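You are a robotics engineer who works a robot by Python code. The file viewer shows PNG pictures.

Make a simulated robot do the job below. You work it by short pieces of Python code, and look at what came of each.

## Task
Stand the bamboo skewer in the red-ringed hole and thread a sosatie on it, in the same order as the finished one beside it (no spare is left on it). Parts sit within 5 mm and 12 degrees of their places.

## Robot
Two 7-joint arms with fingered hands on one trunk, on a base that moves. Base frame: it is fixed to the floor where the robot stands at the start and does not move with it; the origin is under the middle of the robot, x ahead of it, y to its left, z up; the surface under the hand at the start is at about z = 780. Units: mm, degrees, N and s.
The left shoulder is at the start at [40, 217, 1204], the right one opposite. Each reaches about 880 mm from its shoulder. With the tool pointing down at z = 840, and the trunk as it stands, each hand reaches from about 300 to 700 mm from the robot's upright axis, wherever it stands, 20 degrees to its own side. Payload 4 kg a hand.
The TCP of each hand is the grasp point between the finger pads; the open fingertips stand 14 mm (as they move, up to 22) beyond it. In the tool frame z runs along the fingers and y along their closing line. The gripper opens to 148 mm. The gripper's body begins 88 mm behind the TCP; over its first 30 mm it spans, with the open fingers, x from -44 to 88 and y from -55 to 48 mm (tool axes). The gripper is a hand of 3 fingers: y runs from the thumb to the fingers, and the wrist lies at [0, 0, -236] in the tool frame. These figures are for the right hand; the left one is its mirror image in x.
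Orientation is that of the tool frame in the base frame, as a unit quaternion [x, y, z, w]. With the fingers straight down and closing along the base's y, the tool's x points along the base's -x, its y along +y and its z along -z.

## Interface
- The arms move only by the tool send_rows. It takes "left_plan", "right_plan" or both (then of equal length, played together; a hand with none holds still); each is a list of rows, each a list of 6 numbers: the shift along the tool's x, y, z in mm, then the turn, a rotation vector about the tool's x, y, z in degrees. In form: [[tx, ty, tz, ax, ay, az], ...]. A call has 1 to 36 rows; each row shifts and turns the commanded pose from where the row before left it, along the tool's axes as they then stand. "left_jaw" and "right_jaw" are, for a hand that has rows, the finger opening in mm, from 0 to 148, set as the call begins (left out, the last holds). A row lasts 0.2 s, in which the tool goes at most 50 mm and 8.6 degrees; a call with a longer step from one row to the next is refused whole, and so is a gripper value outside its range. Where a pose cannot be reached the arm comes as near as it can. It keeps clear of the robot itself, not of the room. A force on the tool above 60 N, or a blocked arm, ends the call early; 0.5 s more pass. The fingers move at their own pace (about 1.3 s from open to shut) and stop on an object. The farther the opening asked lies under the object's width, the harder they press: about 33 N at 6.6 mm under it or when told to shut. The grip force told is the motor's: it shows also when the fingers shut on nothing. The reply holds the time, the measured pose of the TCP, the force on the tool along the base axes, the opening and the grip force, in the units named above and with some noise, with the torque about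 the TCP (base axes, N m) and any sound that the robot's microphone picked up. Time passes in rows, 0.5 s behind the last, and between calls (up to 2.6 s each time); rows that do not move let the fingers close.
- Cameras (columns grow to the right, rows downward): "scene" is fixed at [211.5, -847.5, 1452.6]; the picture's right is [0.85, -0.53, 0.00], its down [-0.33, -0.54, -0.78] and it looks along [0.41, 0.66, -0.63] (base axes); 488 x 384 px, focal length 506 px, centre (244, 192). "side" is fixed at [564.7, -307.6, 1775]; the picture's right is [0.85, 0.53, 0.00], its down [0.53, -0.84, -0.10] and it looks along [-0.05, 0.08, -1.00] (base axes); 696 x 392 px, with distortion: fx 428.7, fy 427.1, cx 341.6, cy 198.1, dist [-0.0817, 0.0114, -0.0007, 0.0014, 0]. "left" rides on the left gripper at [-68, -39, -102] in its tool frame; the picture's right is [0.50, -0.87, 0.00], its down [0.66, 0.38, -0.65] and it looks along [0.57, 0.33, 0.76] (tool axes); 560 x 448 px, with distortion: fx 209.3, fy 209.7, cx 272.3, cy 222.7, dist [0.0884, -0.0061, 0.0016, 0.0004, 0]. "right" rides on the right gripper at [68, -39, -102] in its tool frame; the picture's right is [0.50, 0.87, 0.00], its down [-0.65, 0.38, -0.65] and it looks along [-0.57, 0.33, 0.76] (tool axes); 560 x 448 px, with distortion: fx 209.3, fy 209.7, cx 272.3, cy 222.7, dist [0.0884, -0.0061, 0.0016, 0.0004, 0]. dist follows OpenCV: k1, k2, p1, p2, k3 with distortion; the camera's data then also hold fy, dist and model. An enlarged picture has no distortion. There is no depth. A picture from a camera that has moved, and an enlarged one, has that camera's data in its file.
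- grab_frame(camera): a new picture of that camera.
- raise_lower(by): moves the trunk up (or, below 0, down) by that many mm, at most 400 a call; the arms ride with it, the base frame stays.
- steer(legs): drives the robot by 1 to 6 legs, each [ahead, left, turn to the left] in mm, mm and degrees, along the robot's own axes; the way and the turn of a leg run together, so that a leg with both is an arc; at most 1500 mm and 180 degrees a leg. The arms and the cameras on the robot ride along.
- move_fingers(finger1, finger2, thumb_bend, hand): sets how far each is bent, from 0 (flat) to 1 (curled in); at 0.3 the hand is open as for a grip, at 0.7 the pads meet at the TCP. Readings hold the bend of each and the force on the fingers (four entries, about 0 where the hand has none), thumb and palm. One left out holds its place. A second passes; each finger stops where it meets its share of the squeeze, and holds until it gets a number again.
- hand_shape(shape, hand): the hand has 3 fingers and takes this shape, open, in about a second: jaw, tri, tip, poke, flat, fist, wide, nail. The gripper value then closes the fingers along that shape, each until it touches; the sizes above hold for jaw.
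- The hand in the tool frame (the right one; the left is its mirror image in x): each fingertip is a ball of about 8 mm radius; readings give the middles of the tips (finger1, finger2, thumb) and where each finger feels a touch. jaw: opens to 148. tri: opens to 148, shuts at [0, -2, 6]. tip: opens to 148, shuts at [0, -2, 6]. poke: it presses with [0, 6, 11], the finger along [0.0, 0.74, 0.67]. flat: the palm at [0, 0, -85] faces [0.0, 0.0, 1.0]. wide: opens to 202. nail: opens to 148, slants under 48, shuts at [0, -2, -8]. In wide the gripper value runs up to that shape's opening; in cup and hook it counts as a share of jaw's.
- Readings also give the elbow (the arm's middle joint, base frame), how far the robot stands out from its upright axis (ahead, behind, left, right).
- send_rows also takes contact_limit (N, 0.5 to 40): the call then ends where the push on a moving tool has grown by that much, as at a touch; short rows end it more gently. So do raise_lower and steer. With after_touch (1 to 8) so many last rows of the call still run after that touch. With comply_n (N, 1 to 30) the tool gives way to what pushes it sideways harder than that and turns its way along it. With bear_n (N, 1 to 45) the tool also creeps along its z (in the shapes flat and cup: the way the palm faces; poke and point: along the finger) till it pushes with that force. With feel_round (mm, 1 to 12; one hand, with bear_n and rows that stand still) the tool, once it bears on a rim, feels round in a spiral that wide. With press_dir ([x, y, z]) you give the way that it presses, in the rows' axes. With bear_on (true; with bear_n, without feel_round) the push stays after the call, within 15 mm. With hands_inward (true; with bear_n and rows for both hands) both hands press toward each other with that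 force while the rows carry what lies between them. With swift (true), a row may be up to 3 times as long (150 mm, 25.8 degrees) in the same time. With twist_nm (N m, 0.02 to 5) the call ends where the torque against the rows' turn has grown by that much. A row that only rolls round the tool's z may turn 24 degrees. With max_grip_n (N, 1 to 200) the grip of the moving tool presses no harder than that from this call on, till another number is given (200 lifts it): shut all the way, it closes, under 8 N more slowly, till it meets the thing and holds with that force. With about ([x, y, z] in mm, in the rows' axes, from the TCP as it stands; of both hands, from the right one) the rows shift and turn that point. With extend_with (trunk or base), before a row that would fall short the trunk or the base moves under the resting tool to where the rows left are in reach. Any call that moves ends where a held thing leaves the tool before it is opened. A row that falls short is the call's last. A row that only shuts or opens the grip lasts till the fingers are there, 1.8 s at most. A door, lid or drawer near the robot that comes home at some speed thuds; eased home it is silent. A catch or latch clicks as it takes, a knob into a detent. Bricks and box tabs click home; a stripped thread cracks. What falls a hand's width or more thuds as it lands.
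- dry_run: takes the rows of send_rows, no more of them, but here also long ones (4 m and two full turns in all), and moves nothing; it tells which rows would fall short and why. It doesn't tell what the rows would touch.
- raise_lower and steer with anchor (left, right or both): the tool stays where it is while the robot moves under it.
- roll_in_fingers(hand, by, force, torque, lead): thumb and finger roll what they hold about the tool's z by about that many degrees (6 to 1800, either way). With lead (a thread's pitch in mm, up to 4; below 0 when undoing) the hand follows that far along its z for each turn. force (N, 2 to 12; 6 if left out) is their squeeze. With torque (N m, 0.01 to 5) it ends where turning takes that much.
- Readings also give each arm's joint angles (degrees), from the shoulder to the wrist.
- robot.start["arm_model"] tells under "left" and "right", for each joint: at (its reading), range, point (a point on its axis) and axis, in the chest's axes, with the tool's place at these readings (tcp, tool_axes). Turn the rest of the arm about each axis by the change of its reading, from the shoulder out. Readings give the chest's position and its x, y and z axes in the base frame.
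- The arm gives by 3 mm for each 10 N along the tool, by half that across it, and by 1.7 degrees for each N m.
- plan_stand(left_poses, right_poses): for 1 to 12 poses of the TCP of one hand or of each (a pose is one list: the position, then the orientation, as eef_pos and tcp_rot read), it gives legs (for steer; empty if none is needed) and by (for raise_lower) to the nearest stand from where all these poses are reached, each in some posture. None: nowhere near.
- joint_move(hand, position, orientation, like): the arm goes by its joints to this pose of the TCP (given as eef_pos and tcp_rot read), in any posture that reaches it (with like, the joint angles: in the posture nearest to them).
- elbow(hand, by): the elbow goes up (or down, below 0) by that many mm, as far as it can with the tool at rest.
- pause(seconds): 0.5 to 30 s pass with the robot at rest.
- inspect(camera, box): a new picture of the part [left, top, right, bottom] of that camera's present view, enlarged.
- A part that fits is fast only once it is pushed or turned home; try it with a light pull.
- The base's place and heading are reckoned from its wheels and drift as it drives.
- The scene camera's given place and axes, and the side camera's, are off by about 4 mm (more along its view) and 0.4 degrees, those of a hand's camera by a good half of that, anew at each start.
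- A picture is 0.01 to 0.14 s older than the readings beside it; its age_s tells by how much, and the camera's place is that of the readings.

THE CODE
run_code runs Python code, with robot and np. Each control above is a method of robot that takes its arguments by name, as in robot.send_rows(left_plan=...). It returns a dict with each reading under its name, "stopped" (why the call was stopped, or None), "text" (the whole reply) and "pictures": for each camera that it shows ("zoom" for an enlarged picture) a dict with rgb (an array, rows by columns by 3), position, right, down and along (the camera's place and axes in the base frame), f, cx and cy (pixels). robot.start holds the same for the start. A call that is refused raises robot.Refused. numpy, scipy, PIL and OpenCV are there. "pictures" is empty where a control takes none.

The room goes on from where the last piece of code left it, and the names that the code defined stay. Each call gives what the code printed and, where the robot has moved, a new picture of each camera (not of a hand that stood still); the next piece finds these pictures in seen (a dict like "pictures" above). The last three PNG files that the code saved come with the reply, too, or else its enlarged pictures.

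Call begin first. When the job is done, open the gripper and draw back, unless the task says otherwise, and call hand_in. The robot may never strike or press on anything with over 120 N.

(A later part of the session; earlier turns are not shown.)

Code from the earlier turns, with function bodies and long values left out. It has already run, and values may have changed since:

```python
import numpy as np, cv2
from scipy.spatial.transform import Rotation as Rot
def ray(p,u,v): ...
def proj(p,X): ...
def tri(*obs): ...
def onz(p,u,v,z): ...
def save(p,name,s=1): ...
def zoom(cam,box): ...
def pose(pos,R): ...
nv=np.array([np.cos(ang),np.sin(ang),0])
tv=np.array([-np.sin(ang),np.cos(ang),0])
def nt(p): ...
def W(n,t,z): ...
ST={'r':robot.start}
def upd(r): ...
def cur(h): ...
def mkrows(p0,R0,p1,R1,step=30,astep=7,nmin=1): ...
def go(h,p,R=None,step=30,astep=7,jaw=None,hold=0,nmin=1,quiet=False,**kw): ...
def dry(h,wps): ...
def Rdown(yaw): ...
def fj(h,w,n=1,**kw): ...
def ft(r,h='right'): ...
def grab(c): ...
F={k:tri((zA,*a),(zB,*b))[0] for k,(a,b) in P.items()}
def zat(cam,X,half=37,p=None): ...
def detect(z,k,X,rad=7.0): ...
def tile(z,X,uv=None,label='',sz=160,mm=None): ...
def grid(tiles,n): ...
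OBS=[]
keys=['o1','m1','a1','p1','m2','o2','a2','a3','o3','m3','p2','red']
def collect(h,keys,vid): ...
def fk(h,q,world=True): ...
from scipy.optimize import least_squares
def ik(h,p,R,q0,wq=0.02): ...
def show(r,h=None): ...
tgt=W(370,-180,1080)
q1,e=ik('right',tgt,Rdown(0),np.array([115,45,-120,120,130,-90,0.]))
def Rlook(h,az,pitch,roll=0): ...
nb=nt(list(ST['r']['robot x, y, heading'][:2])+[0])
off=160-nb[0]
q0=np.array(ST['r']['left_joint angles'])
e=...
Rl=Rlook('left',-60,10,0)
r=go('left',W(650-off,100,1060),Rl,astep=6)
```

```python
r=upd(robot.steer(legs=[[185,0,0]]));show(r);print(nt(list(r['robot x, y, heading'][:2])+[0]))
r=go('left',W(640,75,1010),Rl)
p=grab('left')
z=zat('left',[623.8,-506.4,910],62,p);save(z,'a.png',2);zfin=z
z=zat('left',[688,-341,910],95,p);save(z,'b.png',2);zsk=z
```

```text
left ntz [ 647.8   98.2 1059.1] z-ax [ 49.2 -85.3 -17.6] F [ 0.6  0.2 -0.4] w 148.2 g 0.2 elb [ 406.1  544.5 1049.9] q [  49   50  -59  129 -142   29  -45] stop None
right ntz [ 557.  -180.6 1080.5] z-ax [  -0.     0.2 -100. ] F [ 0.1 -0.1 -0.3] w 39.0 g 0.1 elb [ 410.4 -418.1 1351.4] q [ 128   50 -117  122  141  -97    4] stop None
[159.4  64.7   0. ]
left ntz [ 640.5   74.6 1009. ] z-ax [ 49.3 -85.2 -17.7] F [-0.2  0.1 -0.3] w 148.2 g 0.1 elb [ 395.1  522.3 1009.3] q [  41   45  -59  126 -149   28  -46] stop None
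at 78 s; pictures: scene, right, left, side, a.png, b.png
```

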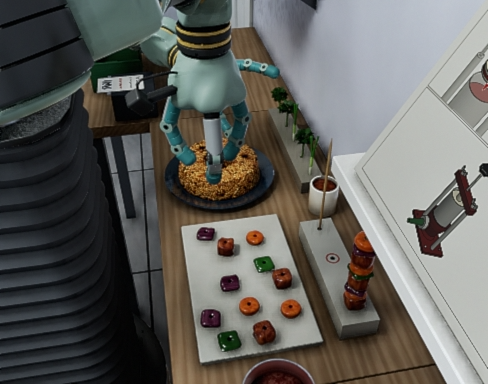

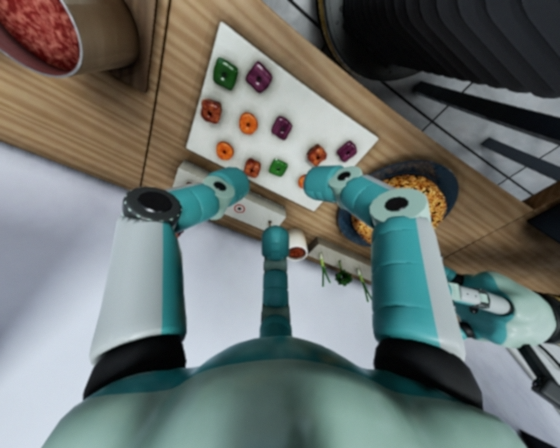

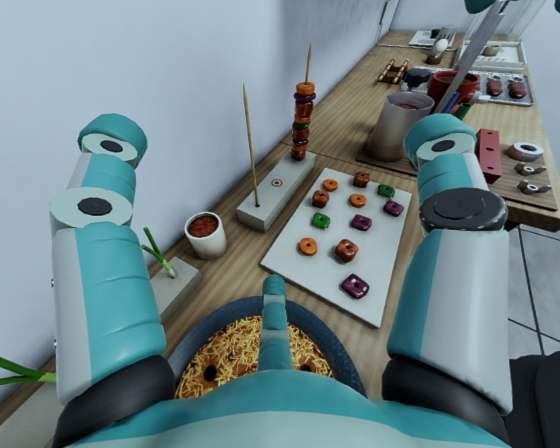

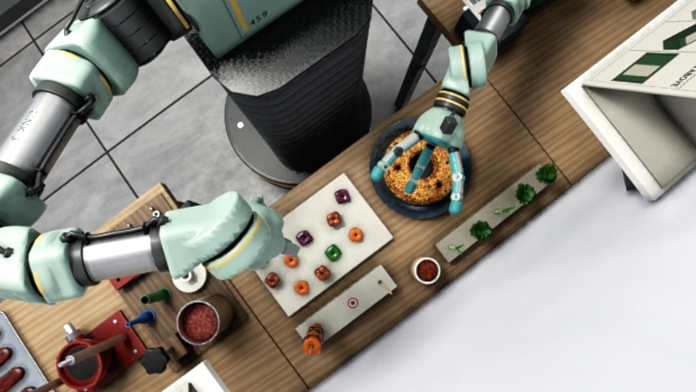

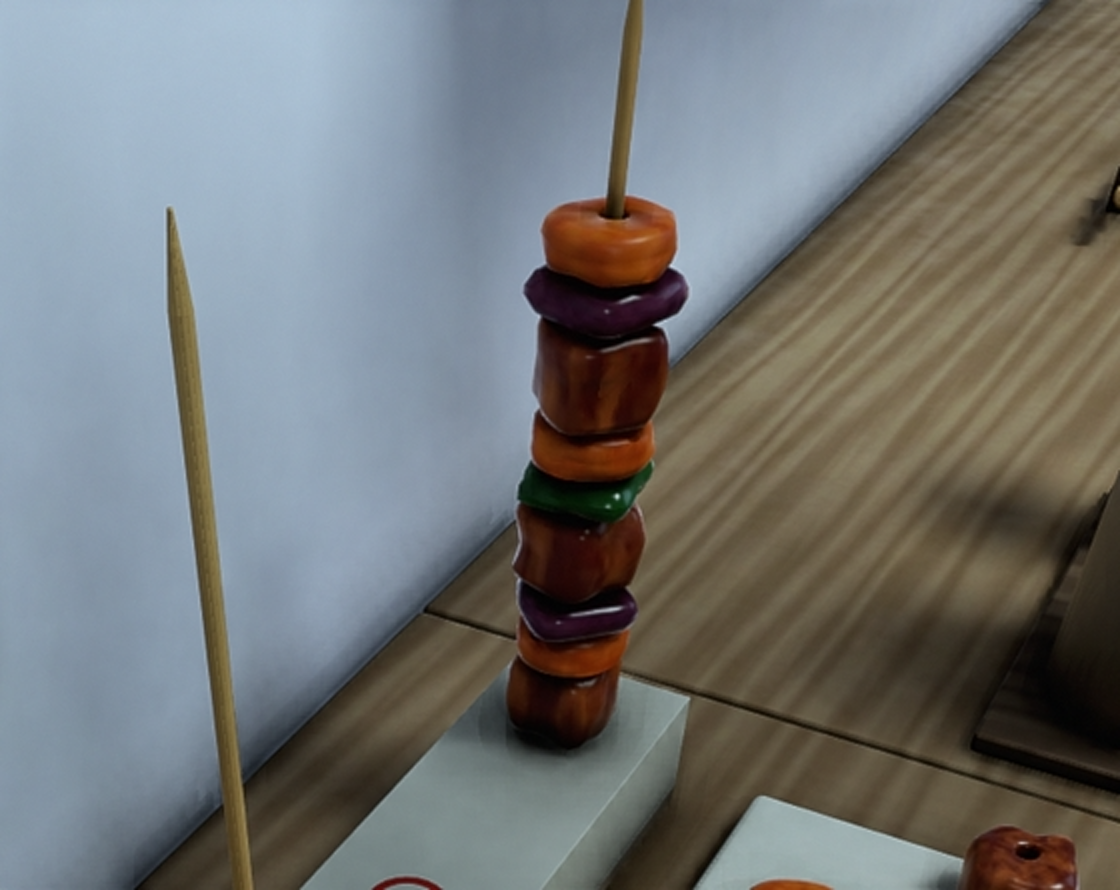

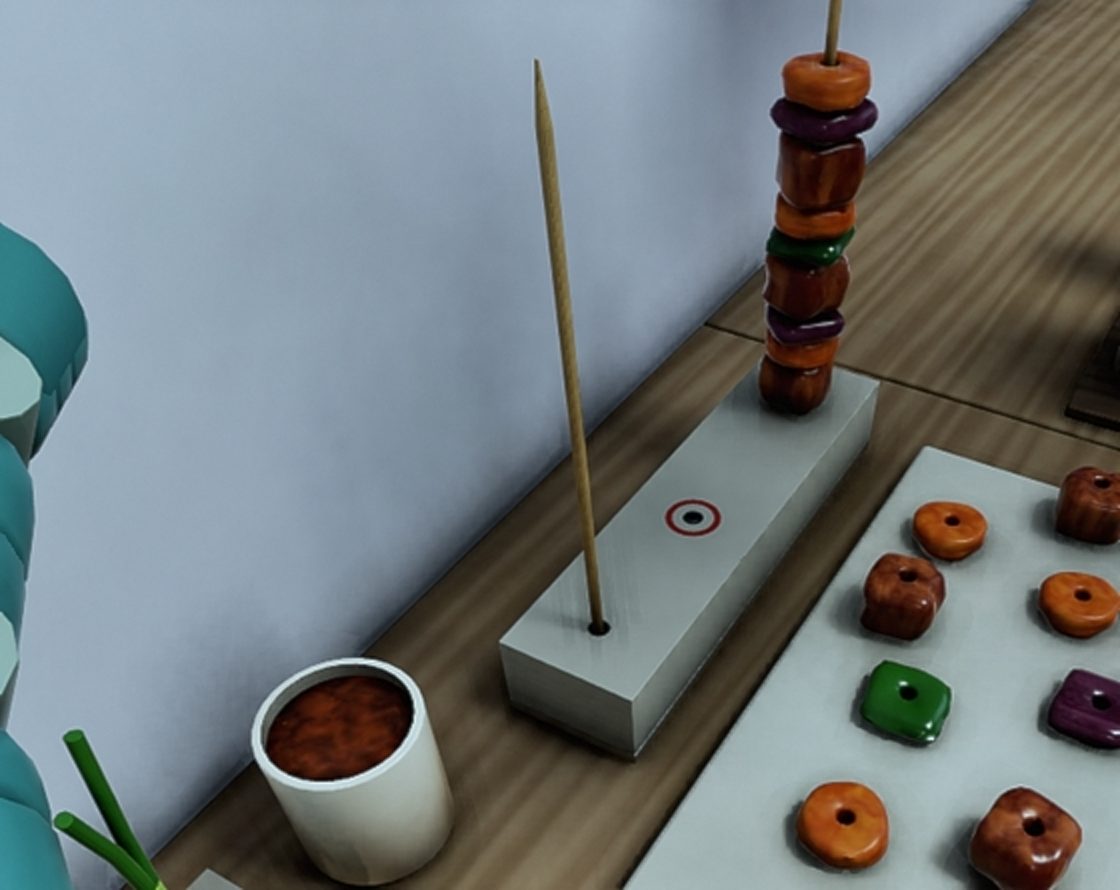

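```python
OBS_old=OBS;OBS=[];T=[]
for i,(n_,t_,z_,yaw) in enumerate([(590,-170,980,0),(610,-170,890,0),(620,-110,880,-50),(560,-140,880,-15),(600,-190,890,55),(620,-130,900,110)]):
    r=go('right',W(n_,t_,z_),Rdown(yaw),jaw=120)
    if np.linalg.norm(cur('right')[0]-W(n_,t_,z_))>10: break
    T+=collect('right',keys,i)
T+=collect('left',keys,10)
save(grid(T,12),'a.png')
```

```text
right ntz [ 589.9 -169.7  979.4] z-ax [  -0.2    0.2 -100. ] F [-0.1 -0.6  0.5] w 116.1 g 0.0 elb [ 449.5 -403.7 1291.9] q [ 111   47 -117  119  123  -88    2] stop None
right ntz [ 609.5 -170.8  892.1] z-ax [   0.4   -0.1 -100. ] F [ 0.6 -0.3  0.5] w 116.2 g 0.0 elb [ 473.6 -392.8 1239.8] q [  98   45 -117  113  110  -81    0] stop None
right ntz [ 623.3 -108.8  878.7] z-ax [   0.1   -0.4 -100. ] F [-0.6  0.5  0.4] w 116.2 g 0.1 elb [ 514.1 -332.3 1243.7] q [ 100   34 -122  109  110  -74   54] stop None
right ntz [ 557.4 -138.8  879.4] z-ax [  -0.2    0.6 -100. ] F [-0.3 -0.6  0.1] w 116.2 g 0.1 elb [ 483.  -385.1 1233.5] q [  99   43 -121  124  103  -77   28] stop None
right ntz [ 600.  -190.7  890. ] z-ax [  -0.    -0.3 -100. ] F [ 0.4 -0.7  0.1] w 116.2 g 0.1 elb [ 454.4 -412.7 1223.3] q [  96   50 -114  114  109  -84  -56] stop None
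right ntz [ 620.1 -132.5  900.5] z-ax [   0.1    0.2 -100. ] F [-0.   0.1 -0.1] w 116.2 g 0.1 elb [ 495.6 -373.9 1208.6] q [  92   41 -106  111  112  -90 -104] stop None
at 93 s; pictures: scene, right, side, a.png
```

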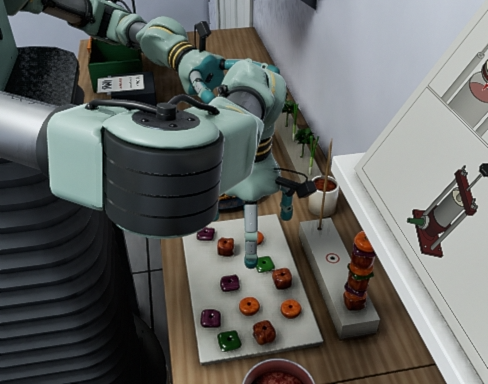

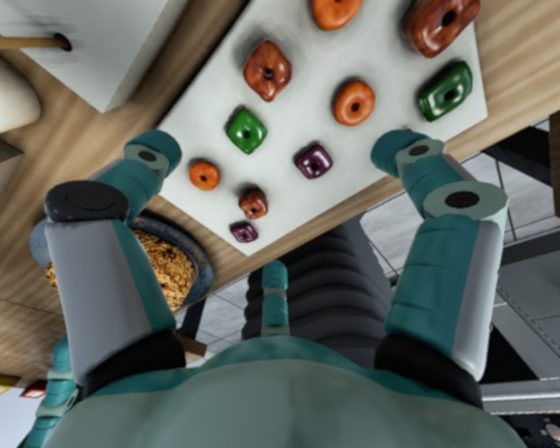

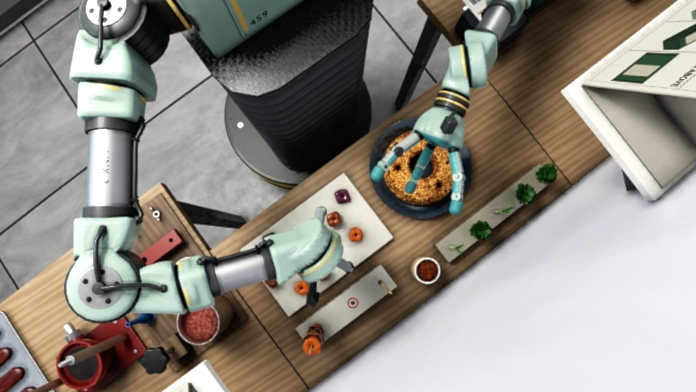

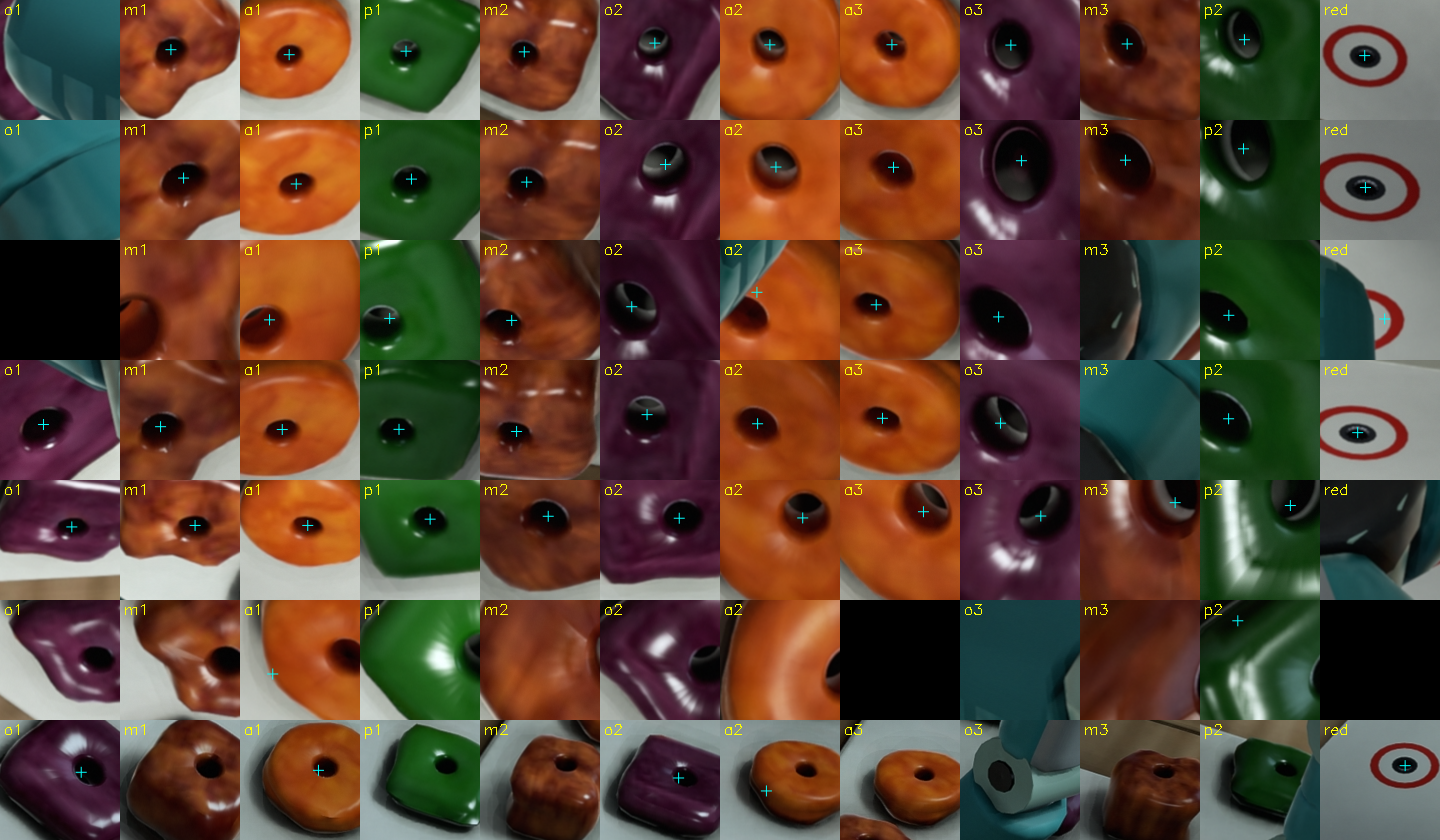

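```python
good=[o for o in OBS if o['vid'] in (0,1,3,4) and not(o['vid']==4 and o['k'] in('m3','p2'))]
D=[]
for k in keys:
    ob=[(o['cam'],*o['uv']) for o in good if o['k']==k]
    if len(ob)>=2:
        X,e=tri(*ob);print(k,nt(X),nt(X-F[k]),e);D.append(X-F[k])
dm=np.median(D,0);print(nt(dm))
F0={k:v.copy() for k,v in F.items()}
for k in F: F[k]=F0[k]+dm
def collect(h,keys,vid):
    upd(robot.pause(seconds=0.5))
    p=grab(h);tl=[];pos,R=cur(h)
    for k in keys:
        u,v=proj(p,F[k])[0]
        if not(10<u<550 and 10<v<335) or (F[k]-p['position'])@p['along']<20: tl.append(np.zeros((120,120,3),np.uint8));continue
        z=zat(h,F[k],p=p);uv=detect(z,k,F[k])
        tl.append(tile(z,F[k],uv,k,120))
        OBS.append(dict(h=h,k=k,vid=vid,uv=uv,cam=z,pos=pos,R=R))
    return tl
OBS1=OBS;OBS=[];T=[]
VS=[(620,-130,900,110),(600,-190,890,55),(560,-140,880,-15),(620,-110,880,-50),(610,-170,890,0),(590,-170,980,0)]
for i,(n_,t_,z_,yaw) in enumerate(VS):
    r=go('right',W(n_,t_,z_),Rdown(yaw),quiet=True)
    T+=collect('right',keys,i)
T+=collect('left',keys,10)
save(grid(T,12),'a.png')
```

```text
o1 [558.1 -24.5 801.6] [-1.4 -6.6  3.5] [1.8 1.8]
m1 [587.9 -70.8 815.3] [-2.2 -5.8  4.9] [0.2 1.8 1.2 2.8]
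a1 [645.8 -51.8 802.4] [-2.2 -6.   4.8] [0.2 1.8 1.2 2.9]
p1 [ 648.6 -117.   799.5] [-2.6 -5.4  4.8] [0.3 1.6 1.6 2.9]
m2 [ 670.2 -162.1  813.5] [-2.8 -4.6  5. ] [0.3 1.5 1.5 2.8]
o2 [ 582.9 -148.4  800.3] [-2.6 -2.7  1.6] [0.3 1.6 1.2 2.1]
a2 [ 605.4 -201.8  801. ] [-2.9 -2.8  4.7] [0.2 1.3 1.3 2. ]
a3 [ 669.2 -219.4  801.4] [-4.4 -2.5  3.3] [0.2 1.1 1.1 2.1]
o3 [ 542.5 -214.2  800.5] [-1.1 -1.9  2.7] [0.2 1.4 1.3 1.8]
m3 [ 621.1 -262.2  805.2] [ 0.6 -3.6 -5.3] [0.2 0.2]
p2 [ 564.5 -258.   800.3] [-1.9 -1.3  5.5] [0.7 0.6 0.5]
red [ 759.4 -146.5  820.7] [-6.3 -5.2  8.1] [0.8 0.6 0.3]
[-2.6 -4.2  4.7]
at 107 s; pictures: scene, right, side, a.png
```

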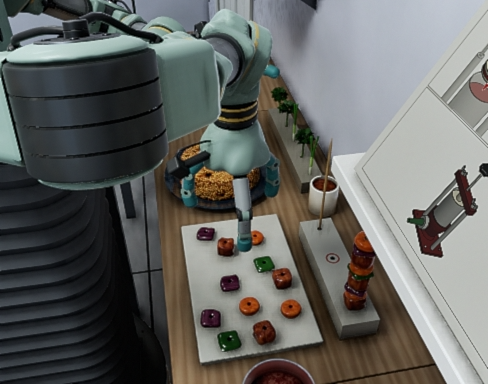

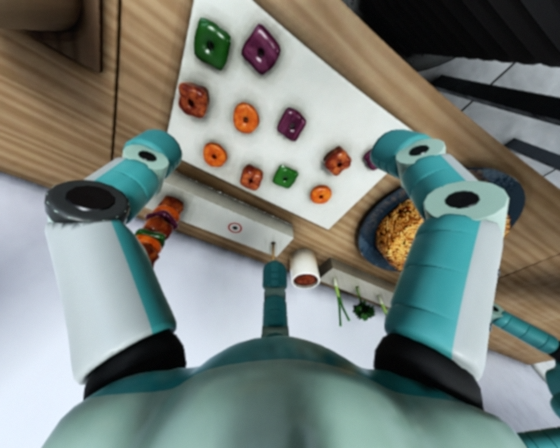

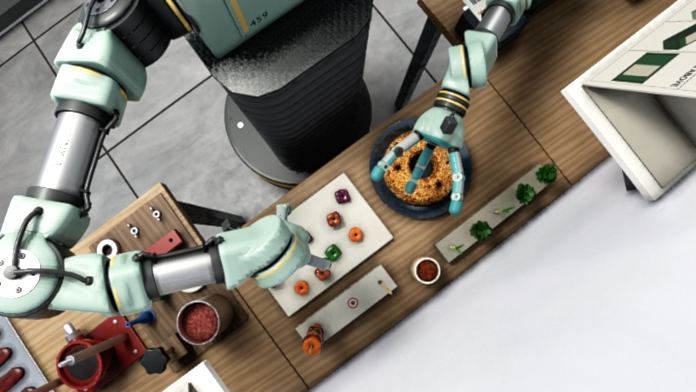

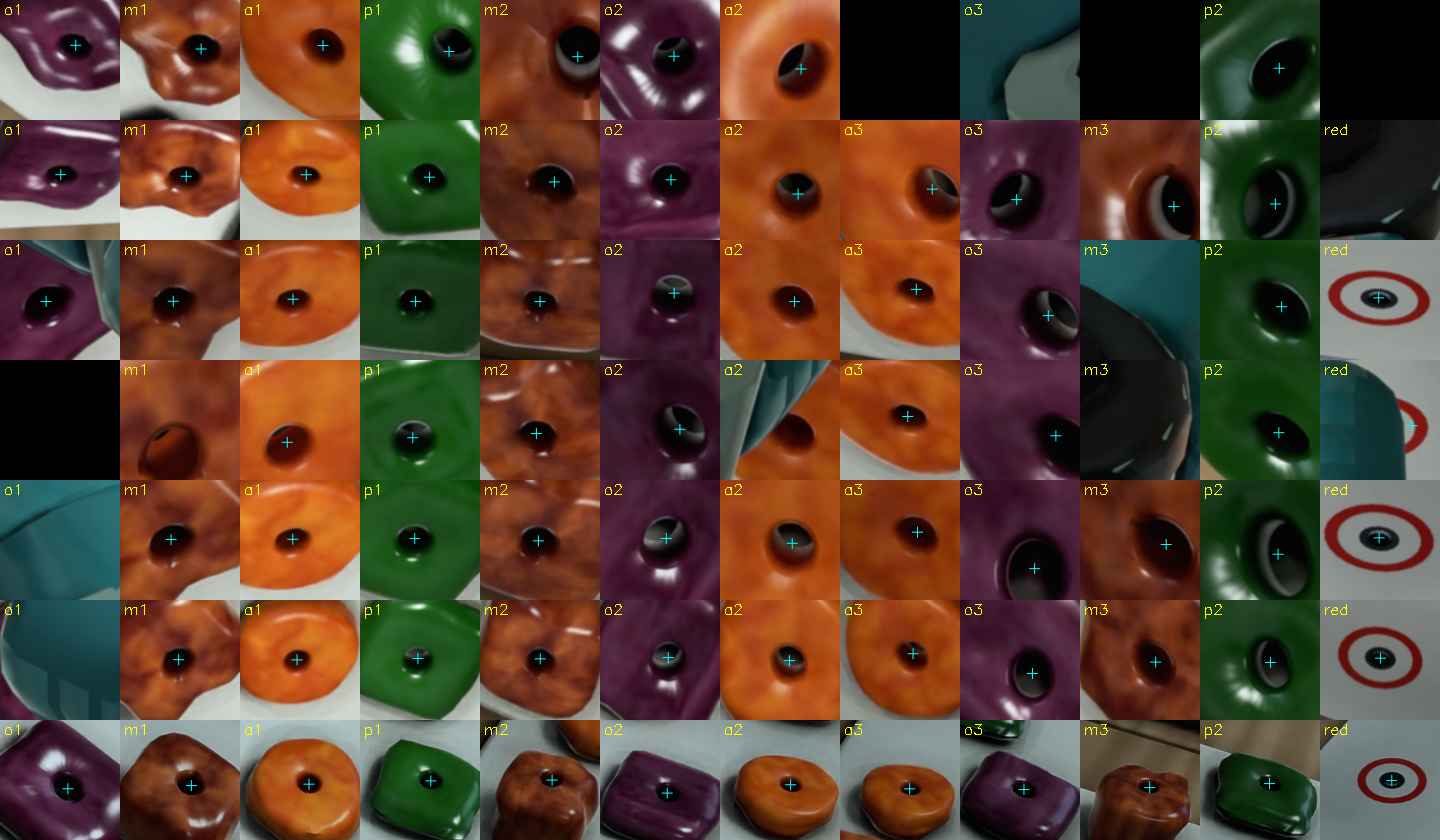

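```python
CAL={'right':np.zeros(6),'left':np.zeros(6)}
def corr(cam,h,R,cal=None,dv=None,pos=None):
    cal=CAL[h] if cal is None else cal
    c=dict(cam);dR=Rot.from_rotvec(R.apply(np.radians(cal[3:])))
    c['position']=np.array(cam['position'])+R.apply(cal[:3])
    if dv is not None:
        dR2=Rot.from_rotvec(np.radians(dv[3:]));c['position']=pos+dR2.apply(c['position']-pos)+dv[:3];dR=dR2*dR
    for a in('right','down','along'): c[a]=dR.apply(np.array(cam[a],float))
    return c
use=[o for o in OBS if o['uv'] is not None and not(o['vid']==3 and o['k']=='red') and not(o['vid']==10 and o['k'] in('o1','o2'))]
vids=sorted({o['vid'] for o in use})
def resid(x,sp,sr,full=False):
    cal={'right':x[:6],'left':x[6:12]};X=x[12:48].reshape(12,3);dv=x[48:].reshape(-1,6);res=[]
    for o in use:
        c=corr(o['cam'],o['h'],o['R'],cal[o['h']],dv[vids.index(o['vid'])],o['pos'])
        oo,d=ray(c,*o['uv']);e=X[keys.index(o['k'])]-oo;e=e-d*(e@d);res.append(e)
    res=np.array(res)
    if full: return res
    return np.r_[res.ravel()/0.2,x[:3]/2.5,x[3:6]/0.25,x[6:9]/2.5,x[9:12]/0.25,(dv[:,:3]/sp).ravel(),(dv[:,3:]/sr).ravel()]
x0=np.r_[np.zeros(12),np.array([F[k] for k in keys]).ravel(),np.zeros(6*len(vids))]
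for sp,sr in [(0.1,0.03),(0.7,0.15)]:
    s=least_squares(resid,x0,args=(sp,sr),loss='soft_l1');x=s.x
    e=np.linalg.norm(resid(x,sp,sr,True),axis=1)
    with np.printoptions(precision=2):
        print('rms',np.sqrt((e**2).mean()),e.max(),'cal',x[:6],x[6:12]);print(x[48:].reshape(-1,6))
        for i,k in enumerate(keys): print(k,nt(x[12+3*i:15+3*i]),end='; ')
        print()
```

```text
rms 0.19090831966340427 0.7160137007028632 cal [ 1.07 -2.07  0.3   0.14 -0.14  0.23] [-2.47  2.55  4.31  0.23  0.23  0.16]
[[-0.01  0.16  0.06  0.02 -0.    0.01]
 [-0.56 -1.   -0.09 -0.1   0.03 -0.01]
 [ 0.09 -0.13  0.23 -0.01 -0.02 -0.01]
 [-0.01  0.3  -0.15  0.03 -0.    0.01]
 [-0.02 -0.02  0.06 -0.    0.   -0.  ]
 [ 0.09  0.02 -0.05  0.   -0.02 -0.01]
 [ 0.   -0.    0.    0.   -0.   -0.  ]]
o1 [558.6  -24.19 799.53]; m1 [588.47 -71.7  813.04]; a1 [646.9  -52.98 800.32]; p1 [ 649.13 -119.14  798.42]; m2 [ 670.18 -164.7   813.24]; o2 [ 582.69 -150.48  799.27]; a2 [ 605.11 -204.19  800.25]; a3 [ 669.57 -222.26  800.02]; o3 [ 541.68 -216.51  799.58]; m3 [ 616.81 -263.35  813.23]; p2 [ 563.19 -261.78  798.5 ]; red [ 762.39 -149.12  817.32]; 
rms 0.15214290046235293 0.6637697780144056 cal [ 0.9  -2.3   0.3   0.2  -0.06 -0.06] [-1.91  1.76  3.09 -0.04  0.11  0.04]
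[[-0.1   0.55  0.12  0.08 -0.01  0.07]
 [-0.42 -1.01  0.12 -0.13  0.06 -0.03]
 [ 0.   -0.28  0.24 -0.   -0.02 -0.03]
 [-0.24  0.48 -0.37  0.05 -0.03  0.09]
 [ 0.17  0.02  0.16 -0.03  0.02 -0.02]
 [ 0.4   0.12 -0.35 -0.03 -0.08 -0.03]
 [ 0.18 -0.14  0.02  0.05  0.   -0.02]]
o1 [557.77 -24.18 798.97]; m1 [587.95 -71.61 812.51]; a1 [646.38 -52.53 799.6 ]; p1 [ 648.96 -118.77  797.71]; m2 [ 670.31 -164.29  812.53]; o2 [ 582.55 -150.51  798.69]; a2 [ 605.29 -204.21  799.61]; a3 [ 670.05 -222.01  799.19]; o3 [ 541.8  -216.84  799.06]; m3 [ 617.36 -263.47  812.51]; p2 [ 563.59 -262.19  797.81]; red [ 762.65 -148.27  816.48];
at 107 s; pictures: none, as the robot has not moved
```

```python
CAL['right']=x[:6].copy();CAL['left']=x[6:12].copy()
for i,k in enumerate(keys): F[k]=x[12+3*i:15+3*i].copy()
def C(z,h): return corr(z,h,cur(h)[1])
def Z_(h,X,half=37):
    p=C(grab(h),h);return C(zat(h,X,half,p),h)
zs=C(zsk,'left')
print('wall',[nt(onz(zs,u/2,v/2,780)) for u,v in[(706,324),(170,835),(1030,8)]])
print('sh',nt(onz(zs,599/2,628/2,816.5)))
r=go('right',W(600,-150,1070),Rdown(0),jaw=40)
r=go('right',W(720,-100,1060),Rdown(0))
tip0=W(763,-71,1013)
za=Z_('right',tip0);zb=Z_('left',tip0)
save(np.hstack([za['rgb'][:445],zb['rgb'][:445]]),'a.png')
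print(proj(za,tip0),proj(zb,tip0))
```

```text
wall [array([ 861.9, -341.1,  780. ]), array([865.2,  67.5, 780. ]), array([ 862.8, -958.5,  780. ])]
sh [762.9 -74.  816.5]
right ntz [ 600.6 -149.7 1070.6] z-ax [   0.    -0.2 -100. ] F [0.2 0.2 0.3] w 50.8 g 7.7 elb [ 448.9 -382.4 1346.3] q [ 122   43 -115  114  140  -96    3] stop None
right ntz [ 718.6  -98.  1060.4] z-ax [   0.4    0.3 -100. ] F [ 0.  -0.3  0. ] w 40.2 g 0.1 elb [ 513.9 -293.8 1327.6] q [ 113   27 -112   83  141  -98  -10] stop None
[[281.2 220.4]] [[279.2 218.6]]
at 110 s; pictures: scene, right, side, a.png
```

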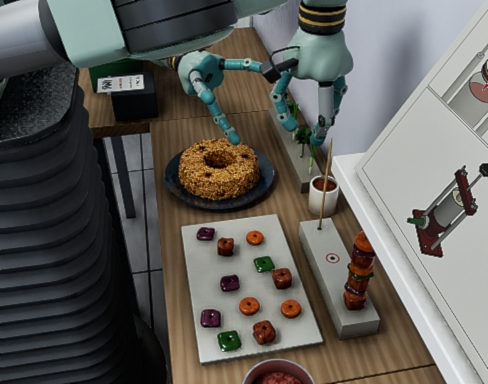

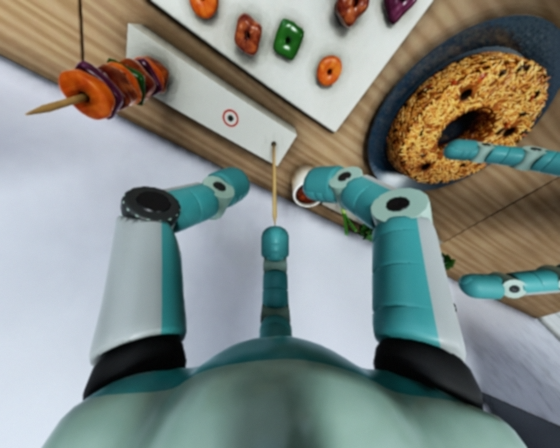

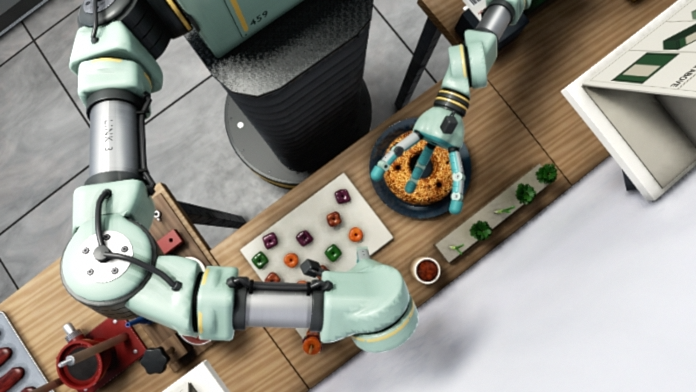

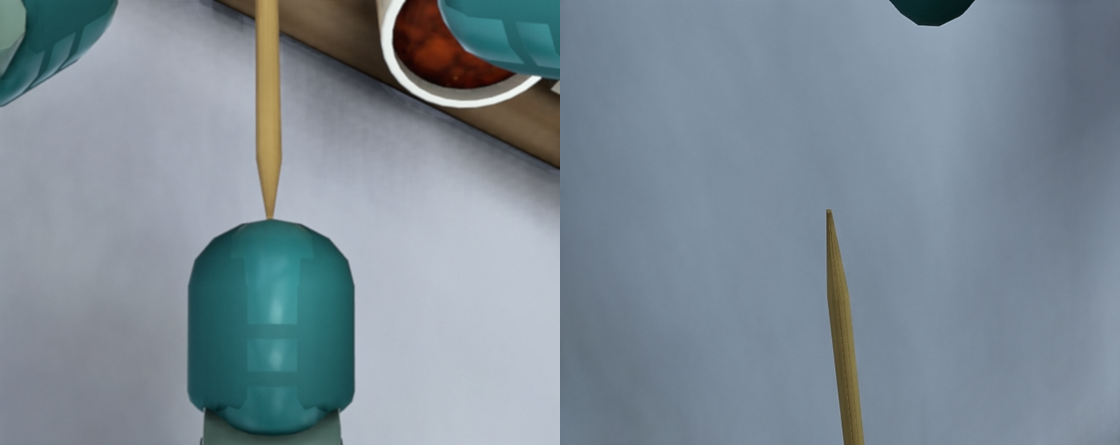

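```python
X,e=tri((za,270,220),(zb,269,209.5));print(nt(X),e);tipX=X
print('dia',25*((X-za['position'])@za['along'])/za['f'])
print(ST['r']['right joints allow a turn about the tool\'s z of'] if "right joints allow a turn about the tool's z of" in ST['r'] else '')
def settle(h,p,R,tol=0.35,n=4,**kw):
    for i in range(n):
        p0,R0=cur(h)
        if np.linalg.norm(p0-p)<tol and np.degrees((R0.inv()*R).magnitude())<0.15: break
        r=go(h,p,R,hold=1,quiet=True,**kw)
        if r['stopped']: break
    show(ST['r'],h);return ST['r']
tg=np.r_[tipX[:2],1040]
r=go('right',tg,Rdown(0),jaw=30,step=15)
r=settle('right',tg,Rdown(0))
za=Z_('right',tipX);zb=Z_('left',tipX)
save(np.hstack([za['rgb'][:445],zb['rgb'][:445]]),'a.png')
print(proj(za,tipX),proj(zb,tipX))
```

```text
[ 765.   -72.  1013.2] [1.1 1.1]
dia 3.9234400618201515
[200.0, -200.0]
right ntz [ 765.9  -73.7 1040. ] z-ax [  -0.3    0.4 -100. ] F [ 0.4 -0.3 -0.8] w 30.7 g 0.1 elb [ 541.  -246.7 1304.6] q [ 107   19 -110   67  142 -100  -15] stop None
right ntz [ 765.6  -72.2 1040.6] z-ax [  -0.     0.2 -100. ] F [-0.7 -1.2  0.1] w 30.7 g 0.1 elb [ 541.7 -246.9 1301.1] q [ 107   19 -110   68  141 -100  -15] stop None
[[281.7 219.8]] [[281.4 213.7]]
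at 114 s; pictures: scene, right, side, a.png
```

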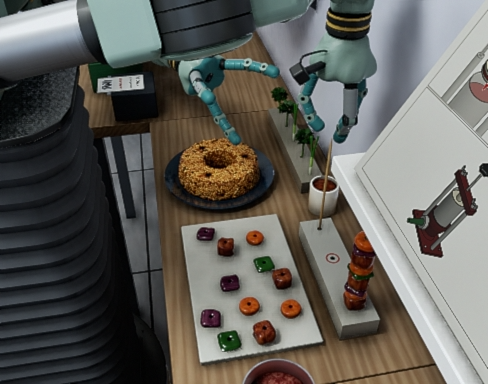

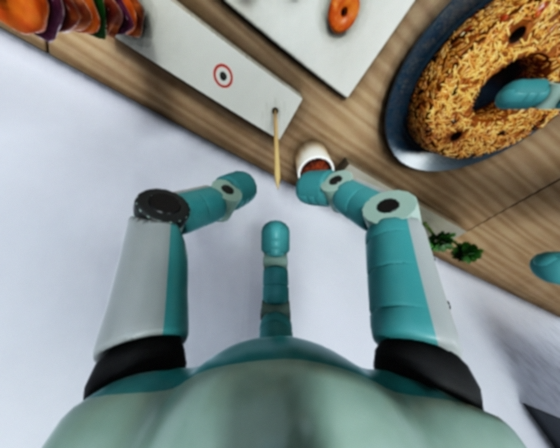

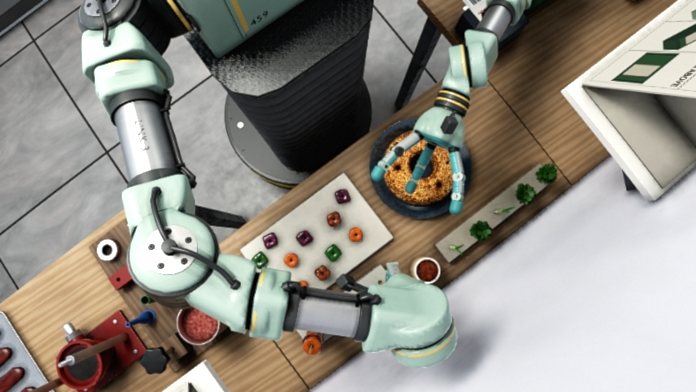

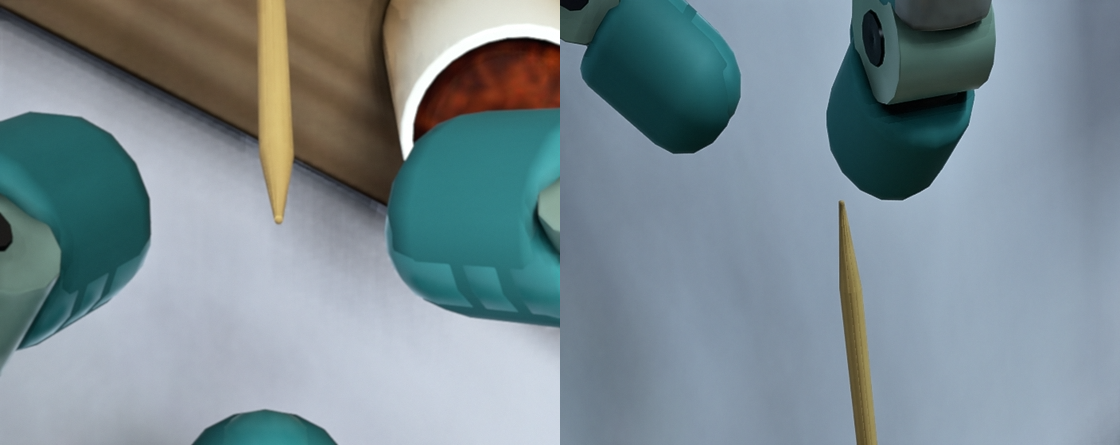

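```python
tg=W(764.4,-72.6,962)
r=go('right',tg,Rdown(0),step=8,contact_limit=4)
r=settle('right',tg,Rdown(0))
r=fj('right',12,4);ft(r)
pos,R=cur('right');Xc=pos+R.apply([0,0,6])
za=Z_('right',Xc);zb=Z_('left',Xc,50)
save(np.hstack([za['rgb'][:445],zb['rgb'][:445]]),'a.png')
print(proj(za,[Xc+R.apply([0,0,d]) for d in(-20,0,30)]))
```

```text
right ntz [766.  -72.3 961.1] z-ax [  -0.     0.2 -100. ] F [-0.9  0.1  1.4] w 30.7 g 0.1 elb [ 549.6 -250.5 1257.8] q [ 100   19 -112   69  133  -91  -17] stop None
right ntz [765.3 -72.  963.5] z-ax [   0.6    0.1 -100. ] F [ 0.2 -0.7  0.2] w 30.7 g 0.1 elb [ 551.9 -249.8 1256.7] q [ 100   20 -112   70  132  -91  -16] stop None
jaw 11.3 0.8 [0.7, 0.7, 0.67] [[8.8, 5.6, 3.6], [-8.5, 5.1, 4.0], [-0.5, -9.6, 3.6]] [0.2, 0.1, 0.1, 0.1, 0.2, 0.0]
[[280.6 352.5]
 [279.9 223.8]
 [279.1  77.4]]
at 122 s; pictures: scene, right, side, a.png
```

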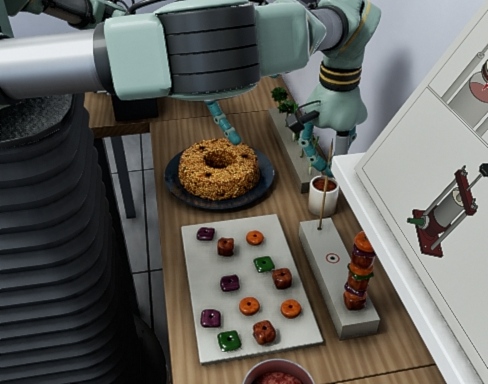

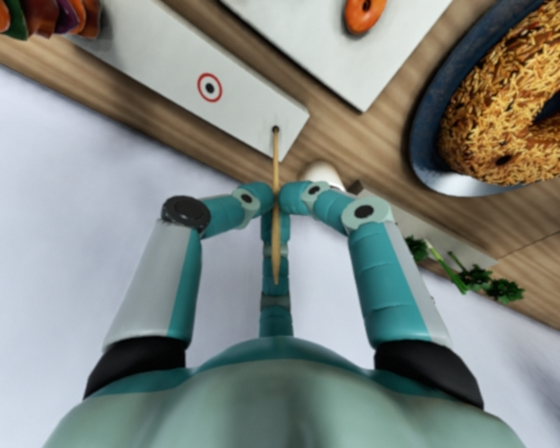

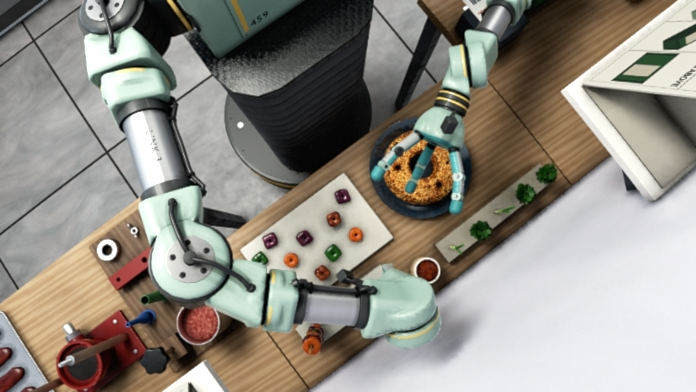

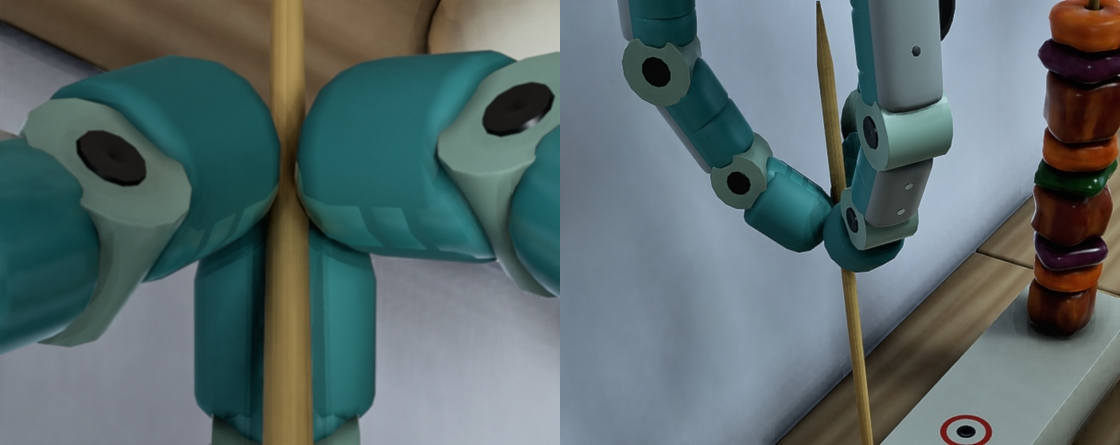

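```python
r=fj('right',0,6,max_grip_n=15);ft(r);show(r,'right');print([l for l in r['text'].split('\n') if 'right' in l and ('touch' in l or 'mean' in l)])
pos,R=cur('right')
r=go('right',pos+[0,0,10],R,step=3,contact_limit=5);ft(r)
zb=Z_('left',W(763,-74,830),40);save(zb,'a.png')
```

```text
jaw 8.8 8.7 [0.71, 0.71, 0.68] [[7.0, 3.4, 4.7], [-7.4, 3.7, 4.8], [-0.5, -9.1, 4.6]] [3.9, 3.9, 0.0, 0.0, 3.6, 0.1]
right ntz [765.4 -72.  963.4] z-ax [   0.6    0.1 -100. ] F [ 0.2 -0.8  0.1] w 8.8 g 8.7 elb [ 551.9 -249.8 1256.7] q [ 100   20 -112   70  132  -91  -16] stop stopped in row 1 (right hand): the held thing left the tool; the commanded pose is now the measured one
  >> right_touch: [[1.8, 1.9, 4.2], [-1.0, 0.8, 3.7], [-0.5, -1.5, 4.4]]
['right_mean force: [-0.27, -0.28, -0.2]', 'right_touch: [[1.8, 1.9, 4.2], [-1.0, 0.8, 3.7], [-0.5, -1.5, 4.4]]']
right ntz [766.  -73.5 973.8] z-ax [   0.6   -0.1 -100. ] F [ 0.4  0.7 -0.1] w 6.2 g 15.0 elb [ 549.6 -249.1 1264.5] q [ 101   20 -112   70  133  -92  -16] stop None
  >> right_touch: [[1.7, 1.4, 3.5], [-0.9, 0.7, 3.7], [0.0, -1.4, 4.3]]
jaw 6.2 15.0 [0.71, 0.71, 0.69] [[7.0, 3.4, 4.7], [-6.2, 4.1, 3.7], [0.5, -6.9, 3.8]] [11.2, 11.4, 0.0, 0.1, 11.4, 0.0]
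at 124 s; pictures: scene, right, side, a.png
```

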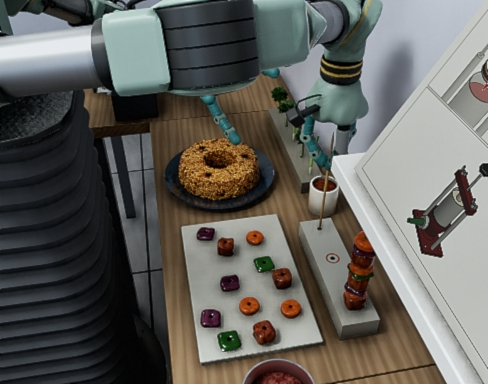

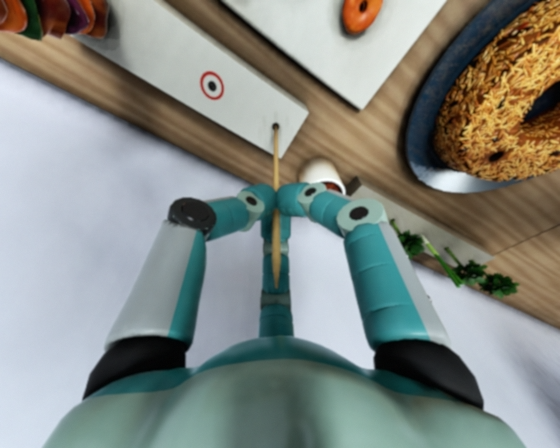

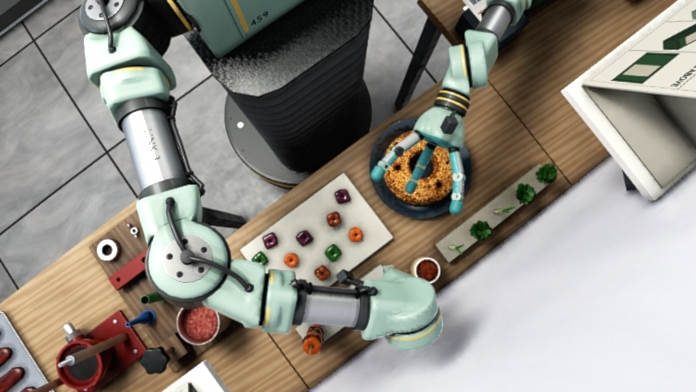

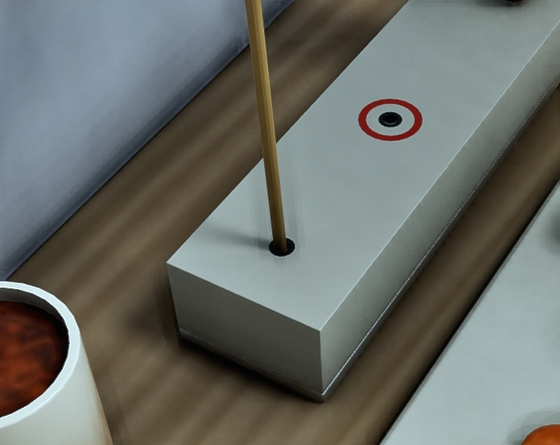

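```python
pos,R=cur('right')
r=go('right',pos+[0,0,32],R,step=4,contact_limit=5);ft(r)
zb=Z_('left',W(763,-90,830),37);za=Z_('right',W(763,-80,830),37)
save(np.hstack([za['rgb'][:445],zb['rgb'][:445]]),'a.png')
```

```text
right ntz [ 764.5  -72.9 1005.5] z-ax [   0.6   -0.1 -100. ] F [-0.4  0.5 -0.4] w 6.2 g 14.1 elb [ 545.  -250.7 1283. ] q [ 104   20 -111   70  137  -96  -15] stop None
  >> right_touch: [[1.8, 0.7, 4.0], [-1.0, 1.3, 3.5], [0.6, -2.1, 4.4]]
jaw 6.2 14.1 [0.71, 0.71, 0.69] [[7.0, 3.4, 4.7], [-6.2, 4.1, 3.7], [0.5, -6.9, 3.8]] [11.2, 11.3, 0.1, 0.0, 11.3, 0.0]
at 126 s; pictures: scene, right, side, a.png
```

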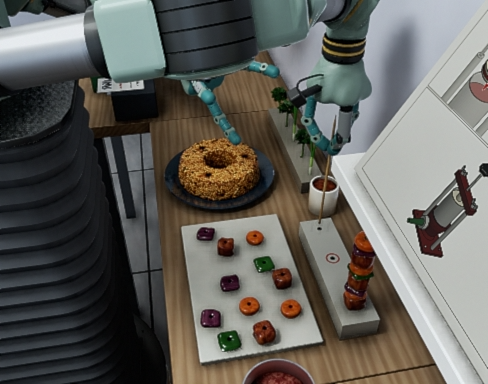

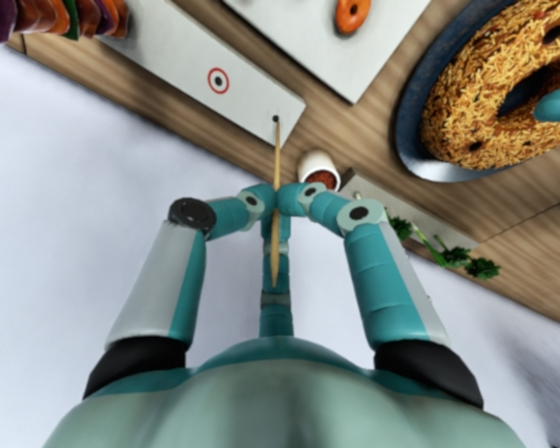

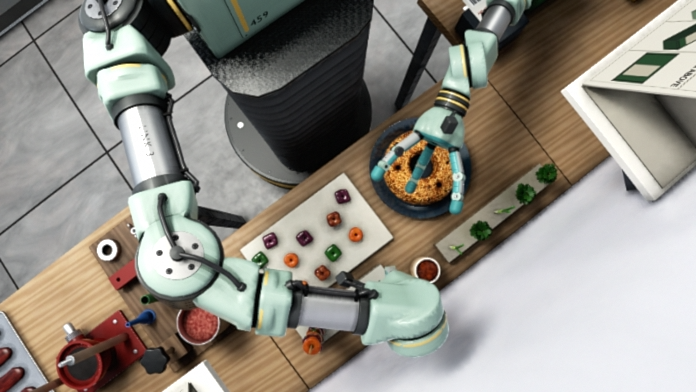

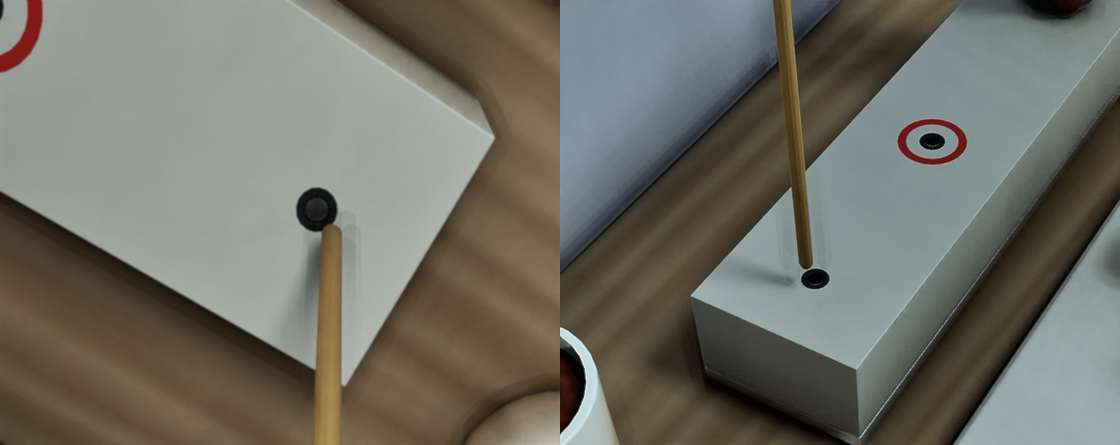

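```python
print(nt(tri((za,331.5,232),(zb,246,264))[0]), nt(tri((za,316.5,209),(zb,255.5,278.5))[0]))
pos,R=cur('right')
r=go('right',pos+[0,0,12],R,step=6,quiet=True)
RW=Rdown(-30)
r=go('right',np.r_[F['red'][:2],1018],RW,step=10,astep=4)
r=settle('right',np.r_[F['red'][:2],1012],RW)
upd(robot.pause(seconds=1))
zb=Z_('left',F['red']+[0,0,8],37);za=Z_('right',F['red']+[0,0,8],37)
save(np.hstack([za['rgb'][:445],zb['rgb'][:445]]),'a.png',1.5)
print(detect(za,'red',F['red']),proj(za,F['red']),detect(zb,'red',F['red']),proj(zb,F['red']))
```

```text
[761.1 -69.3 830. ] [760.8 -72.9 820.6]
right ntz [ 763.1 -150.7 1017.8] z-ax [  -0.    -0.2 -100. ] F [-0.5 -0.4 -0.5] w 6.2 g 15.4 elb [ 522.3 -293.1 1307.3] q [ 109   27 -118   72  140  -93    5] stop None
  >> right_touch: [[2.6, 1.6, 4.4], [-1.4, 1.3, 3.8], [0.3, -1.4, 4.0]]
right ntz [ 763.9 -147.6 1011.9] z-ax [   0.4   -0.4 -100. ] F [0.2 0.5 0. ] w 6.4 g 14.4 elb [ 526.8 -297.  1301.4] q [ 108   27 -118   72  139  -92    6] stop None
  >> right_touch: [[1.6, 1.1, 4.4], [-1.4, 1.9, 4.1], [0.6, -1.9, 4.1]]
(278.0957516180043, 203.52940936730732) [[281.3 207.8]] (282.26960784313724, 231.27770673486785) [[280.9 236.8]]
at 133 s; pictures: scene, right, side, a.png
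```

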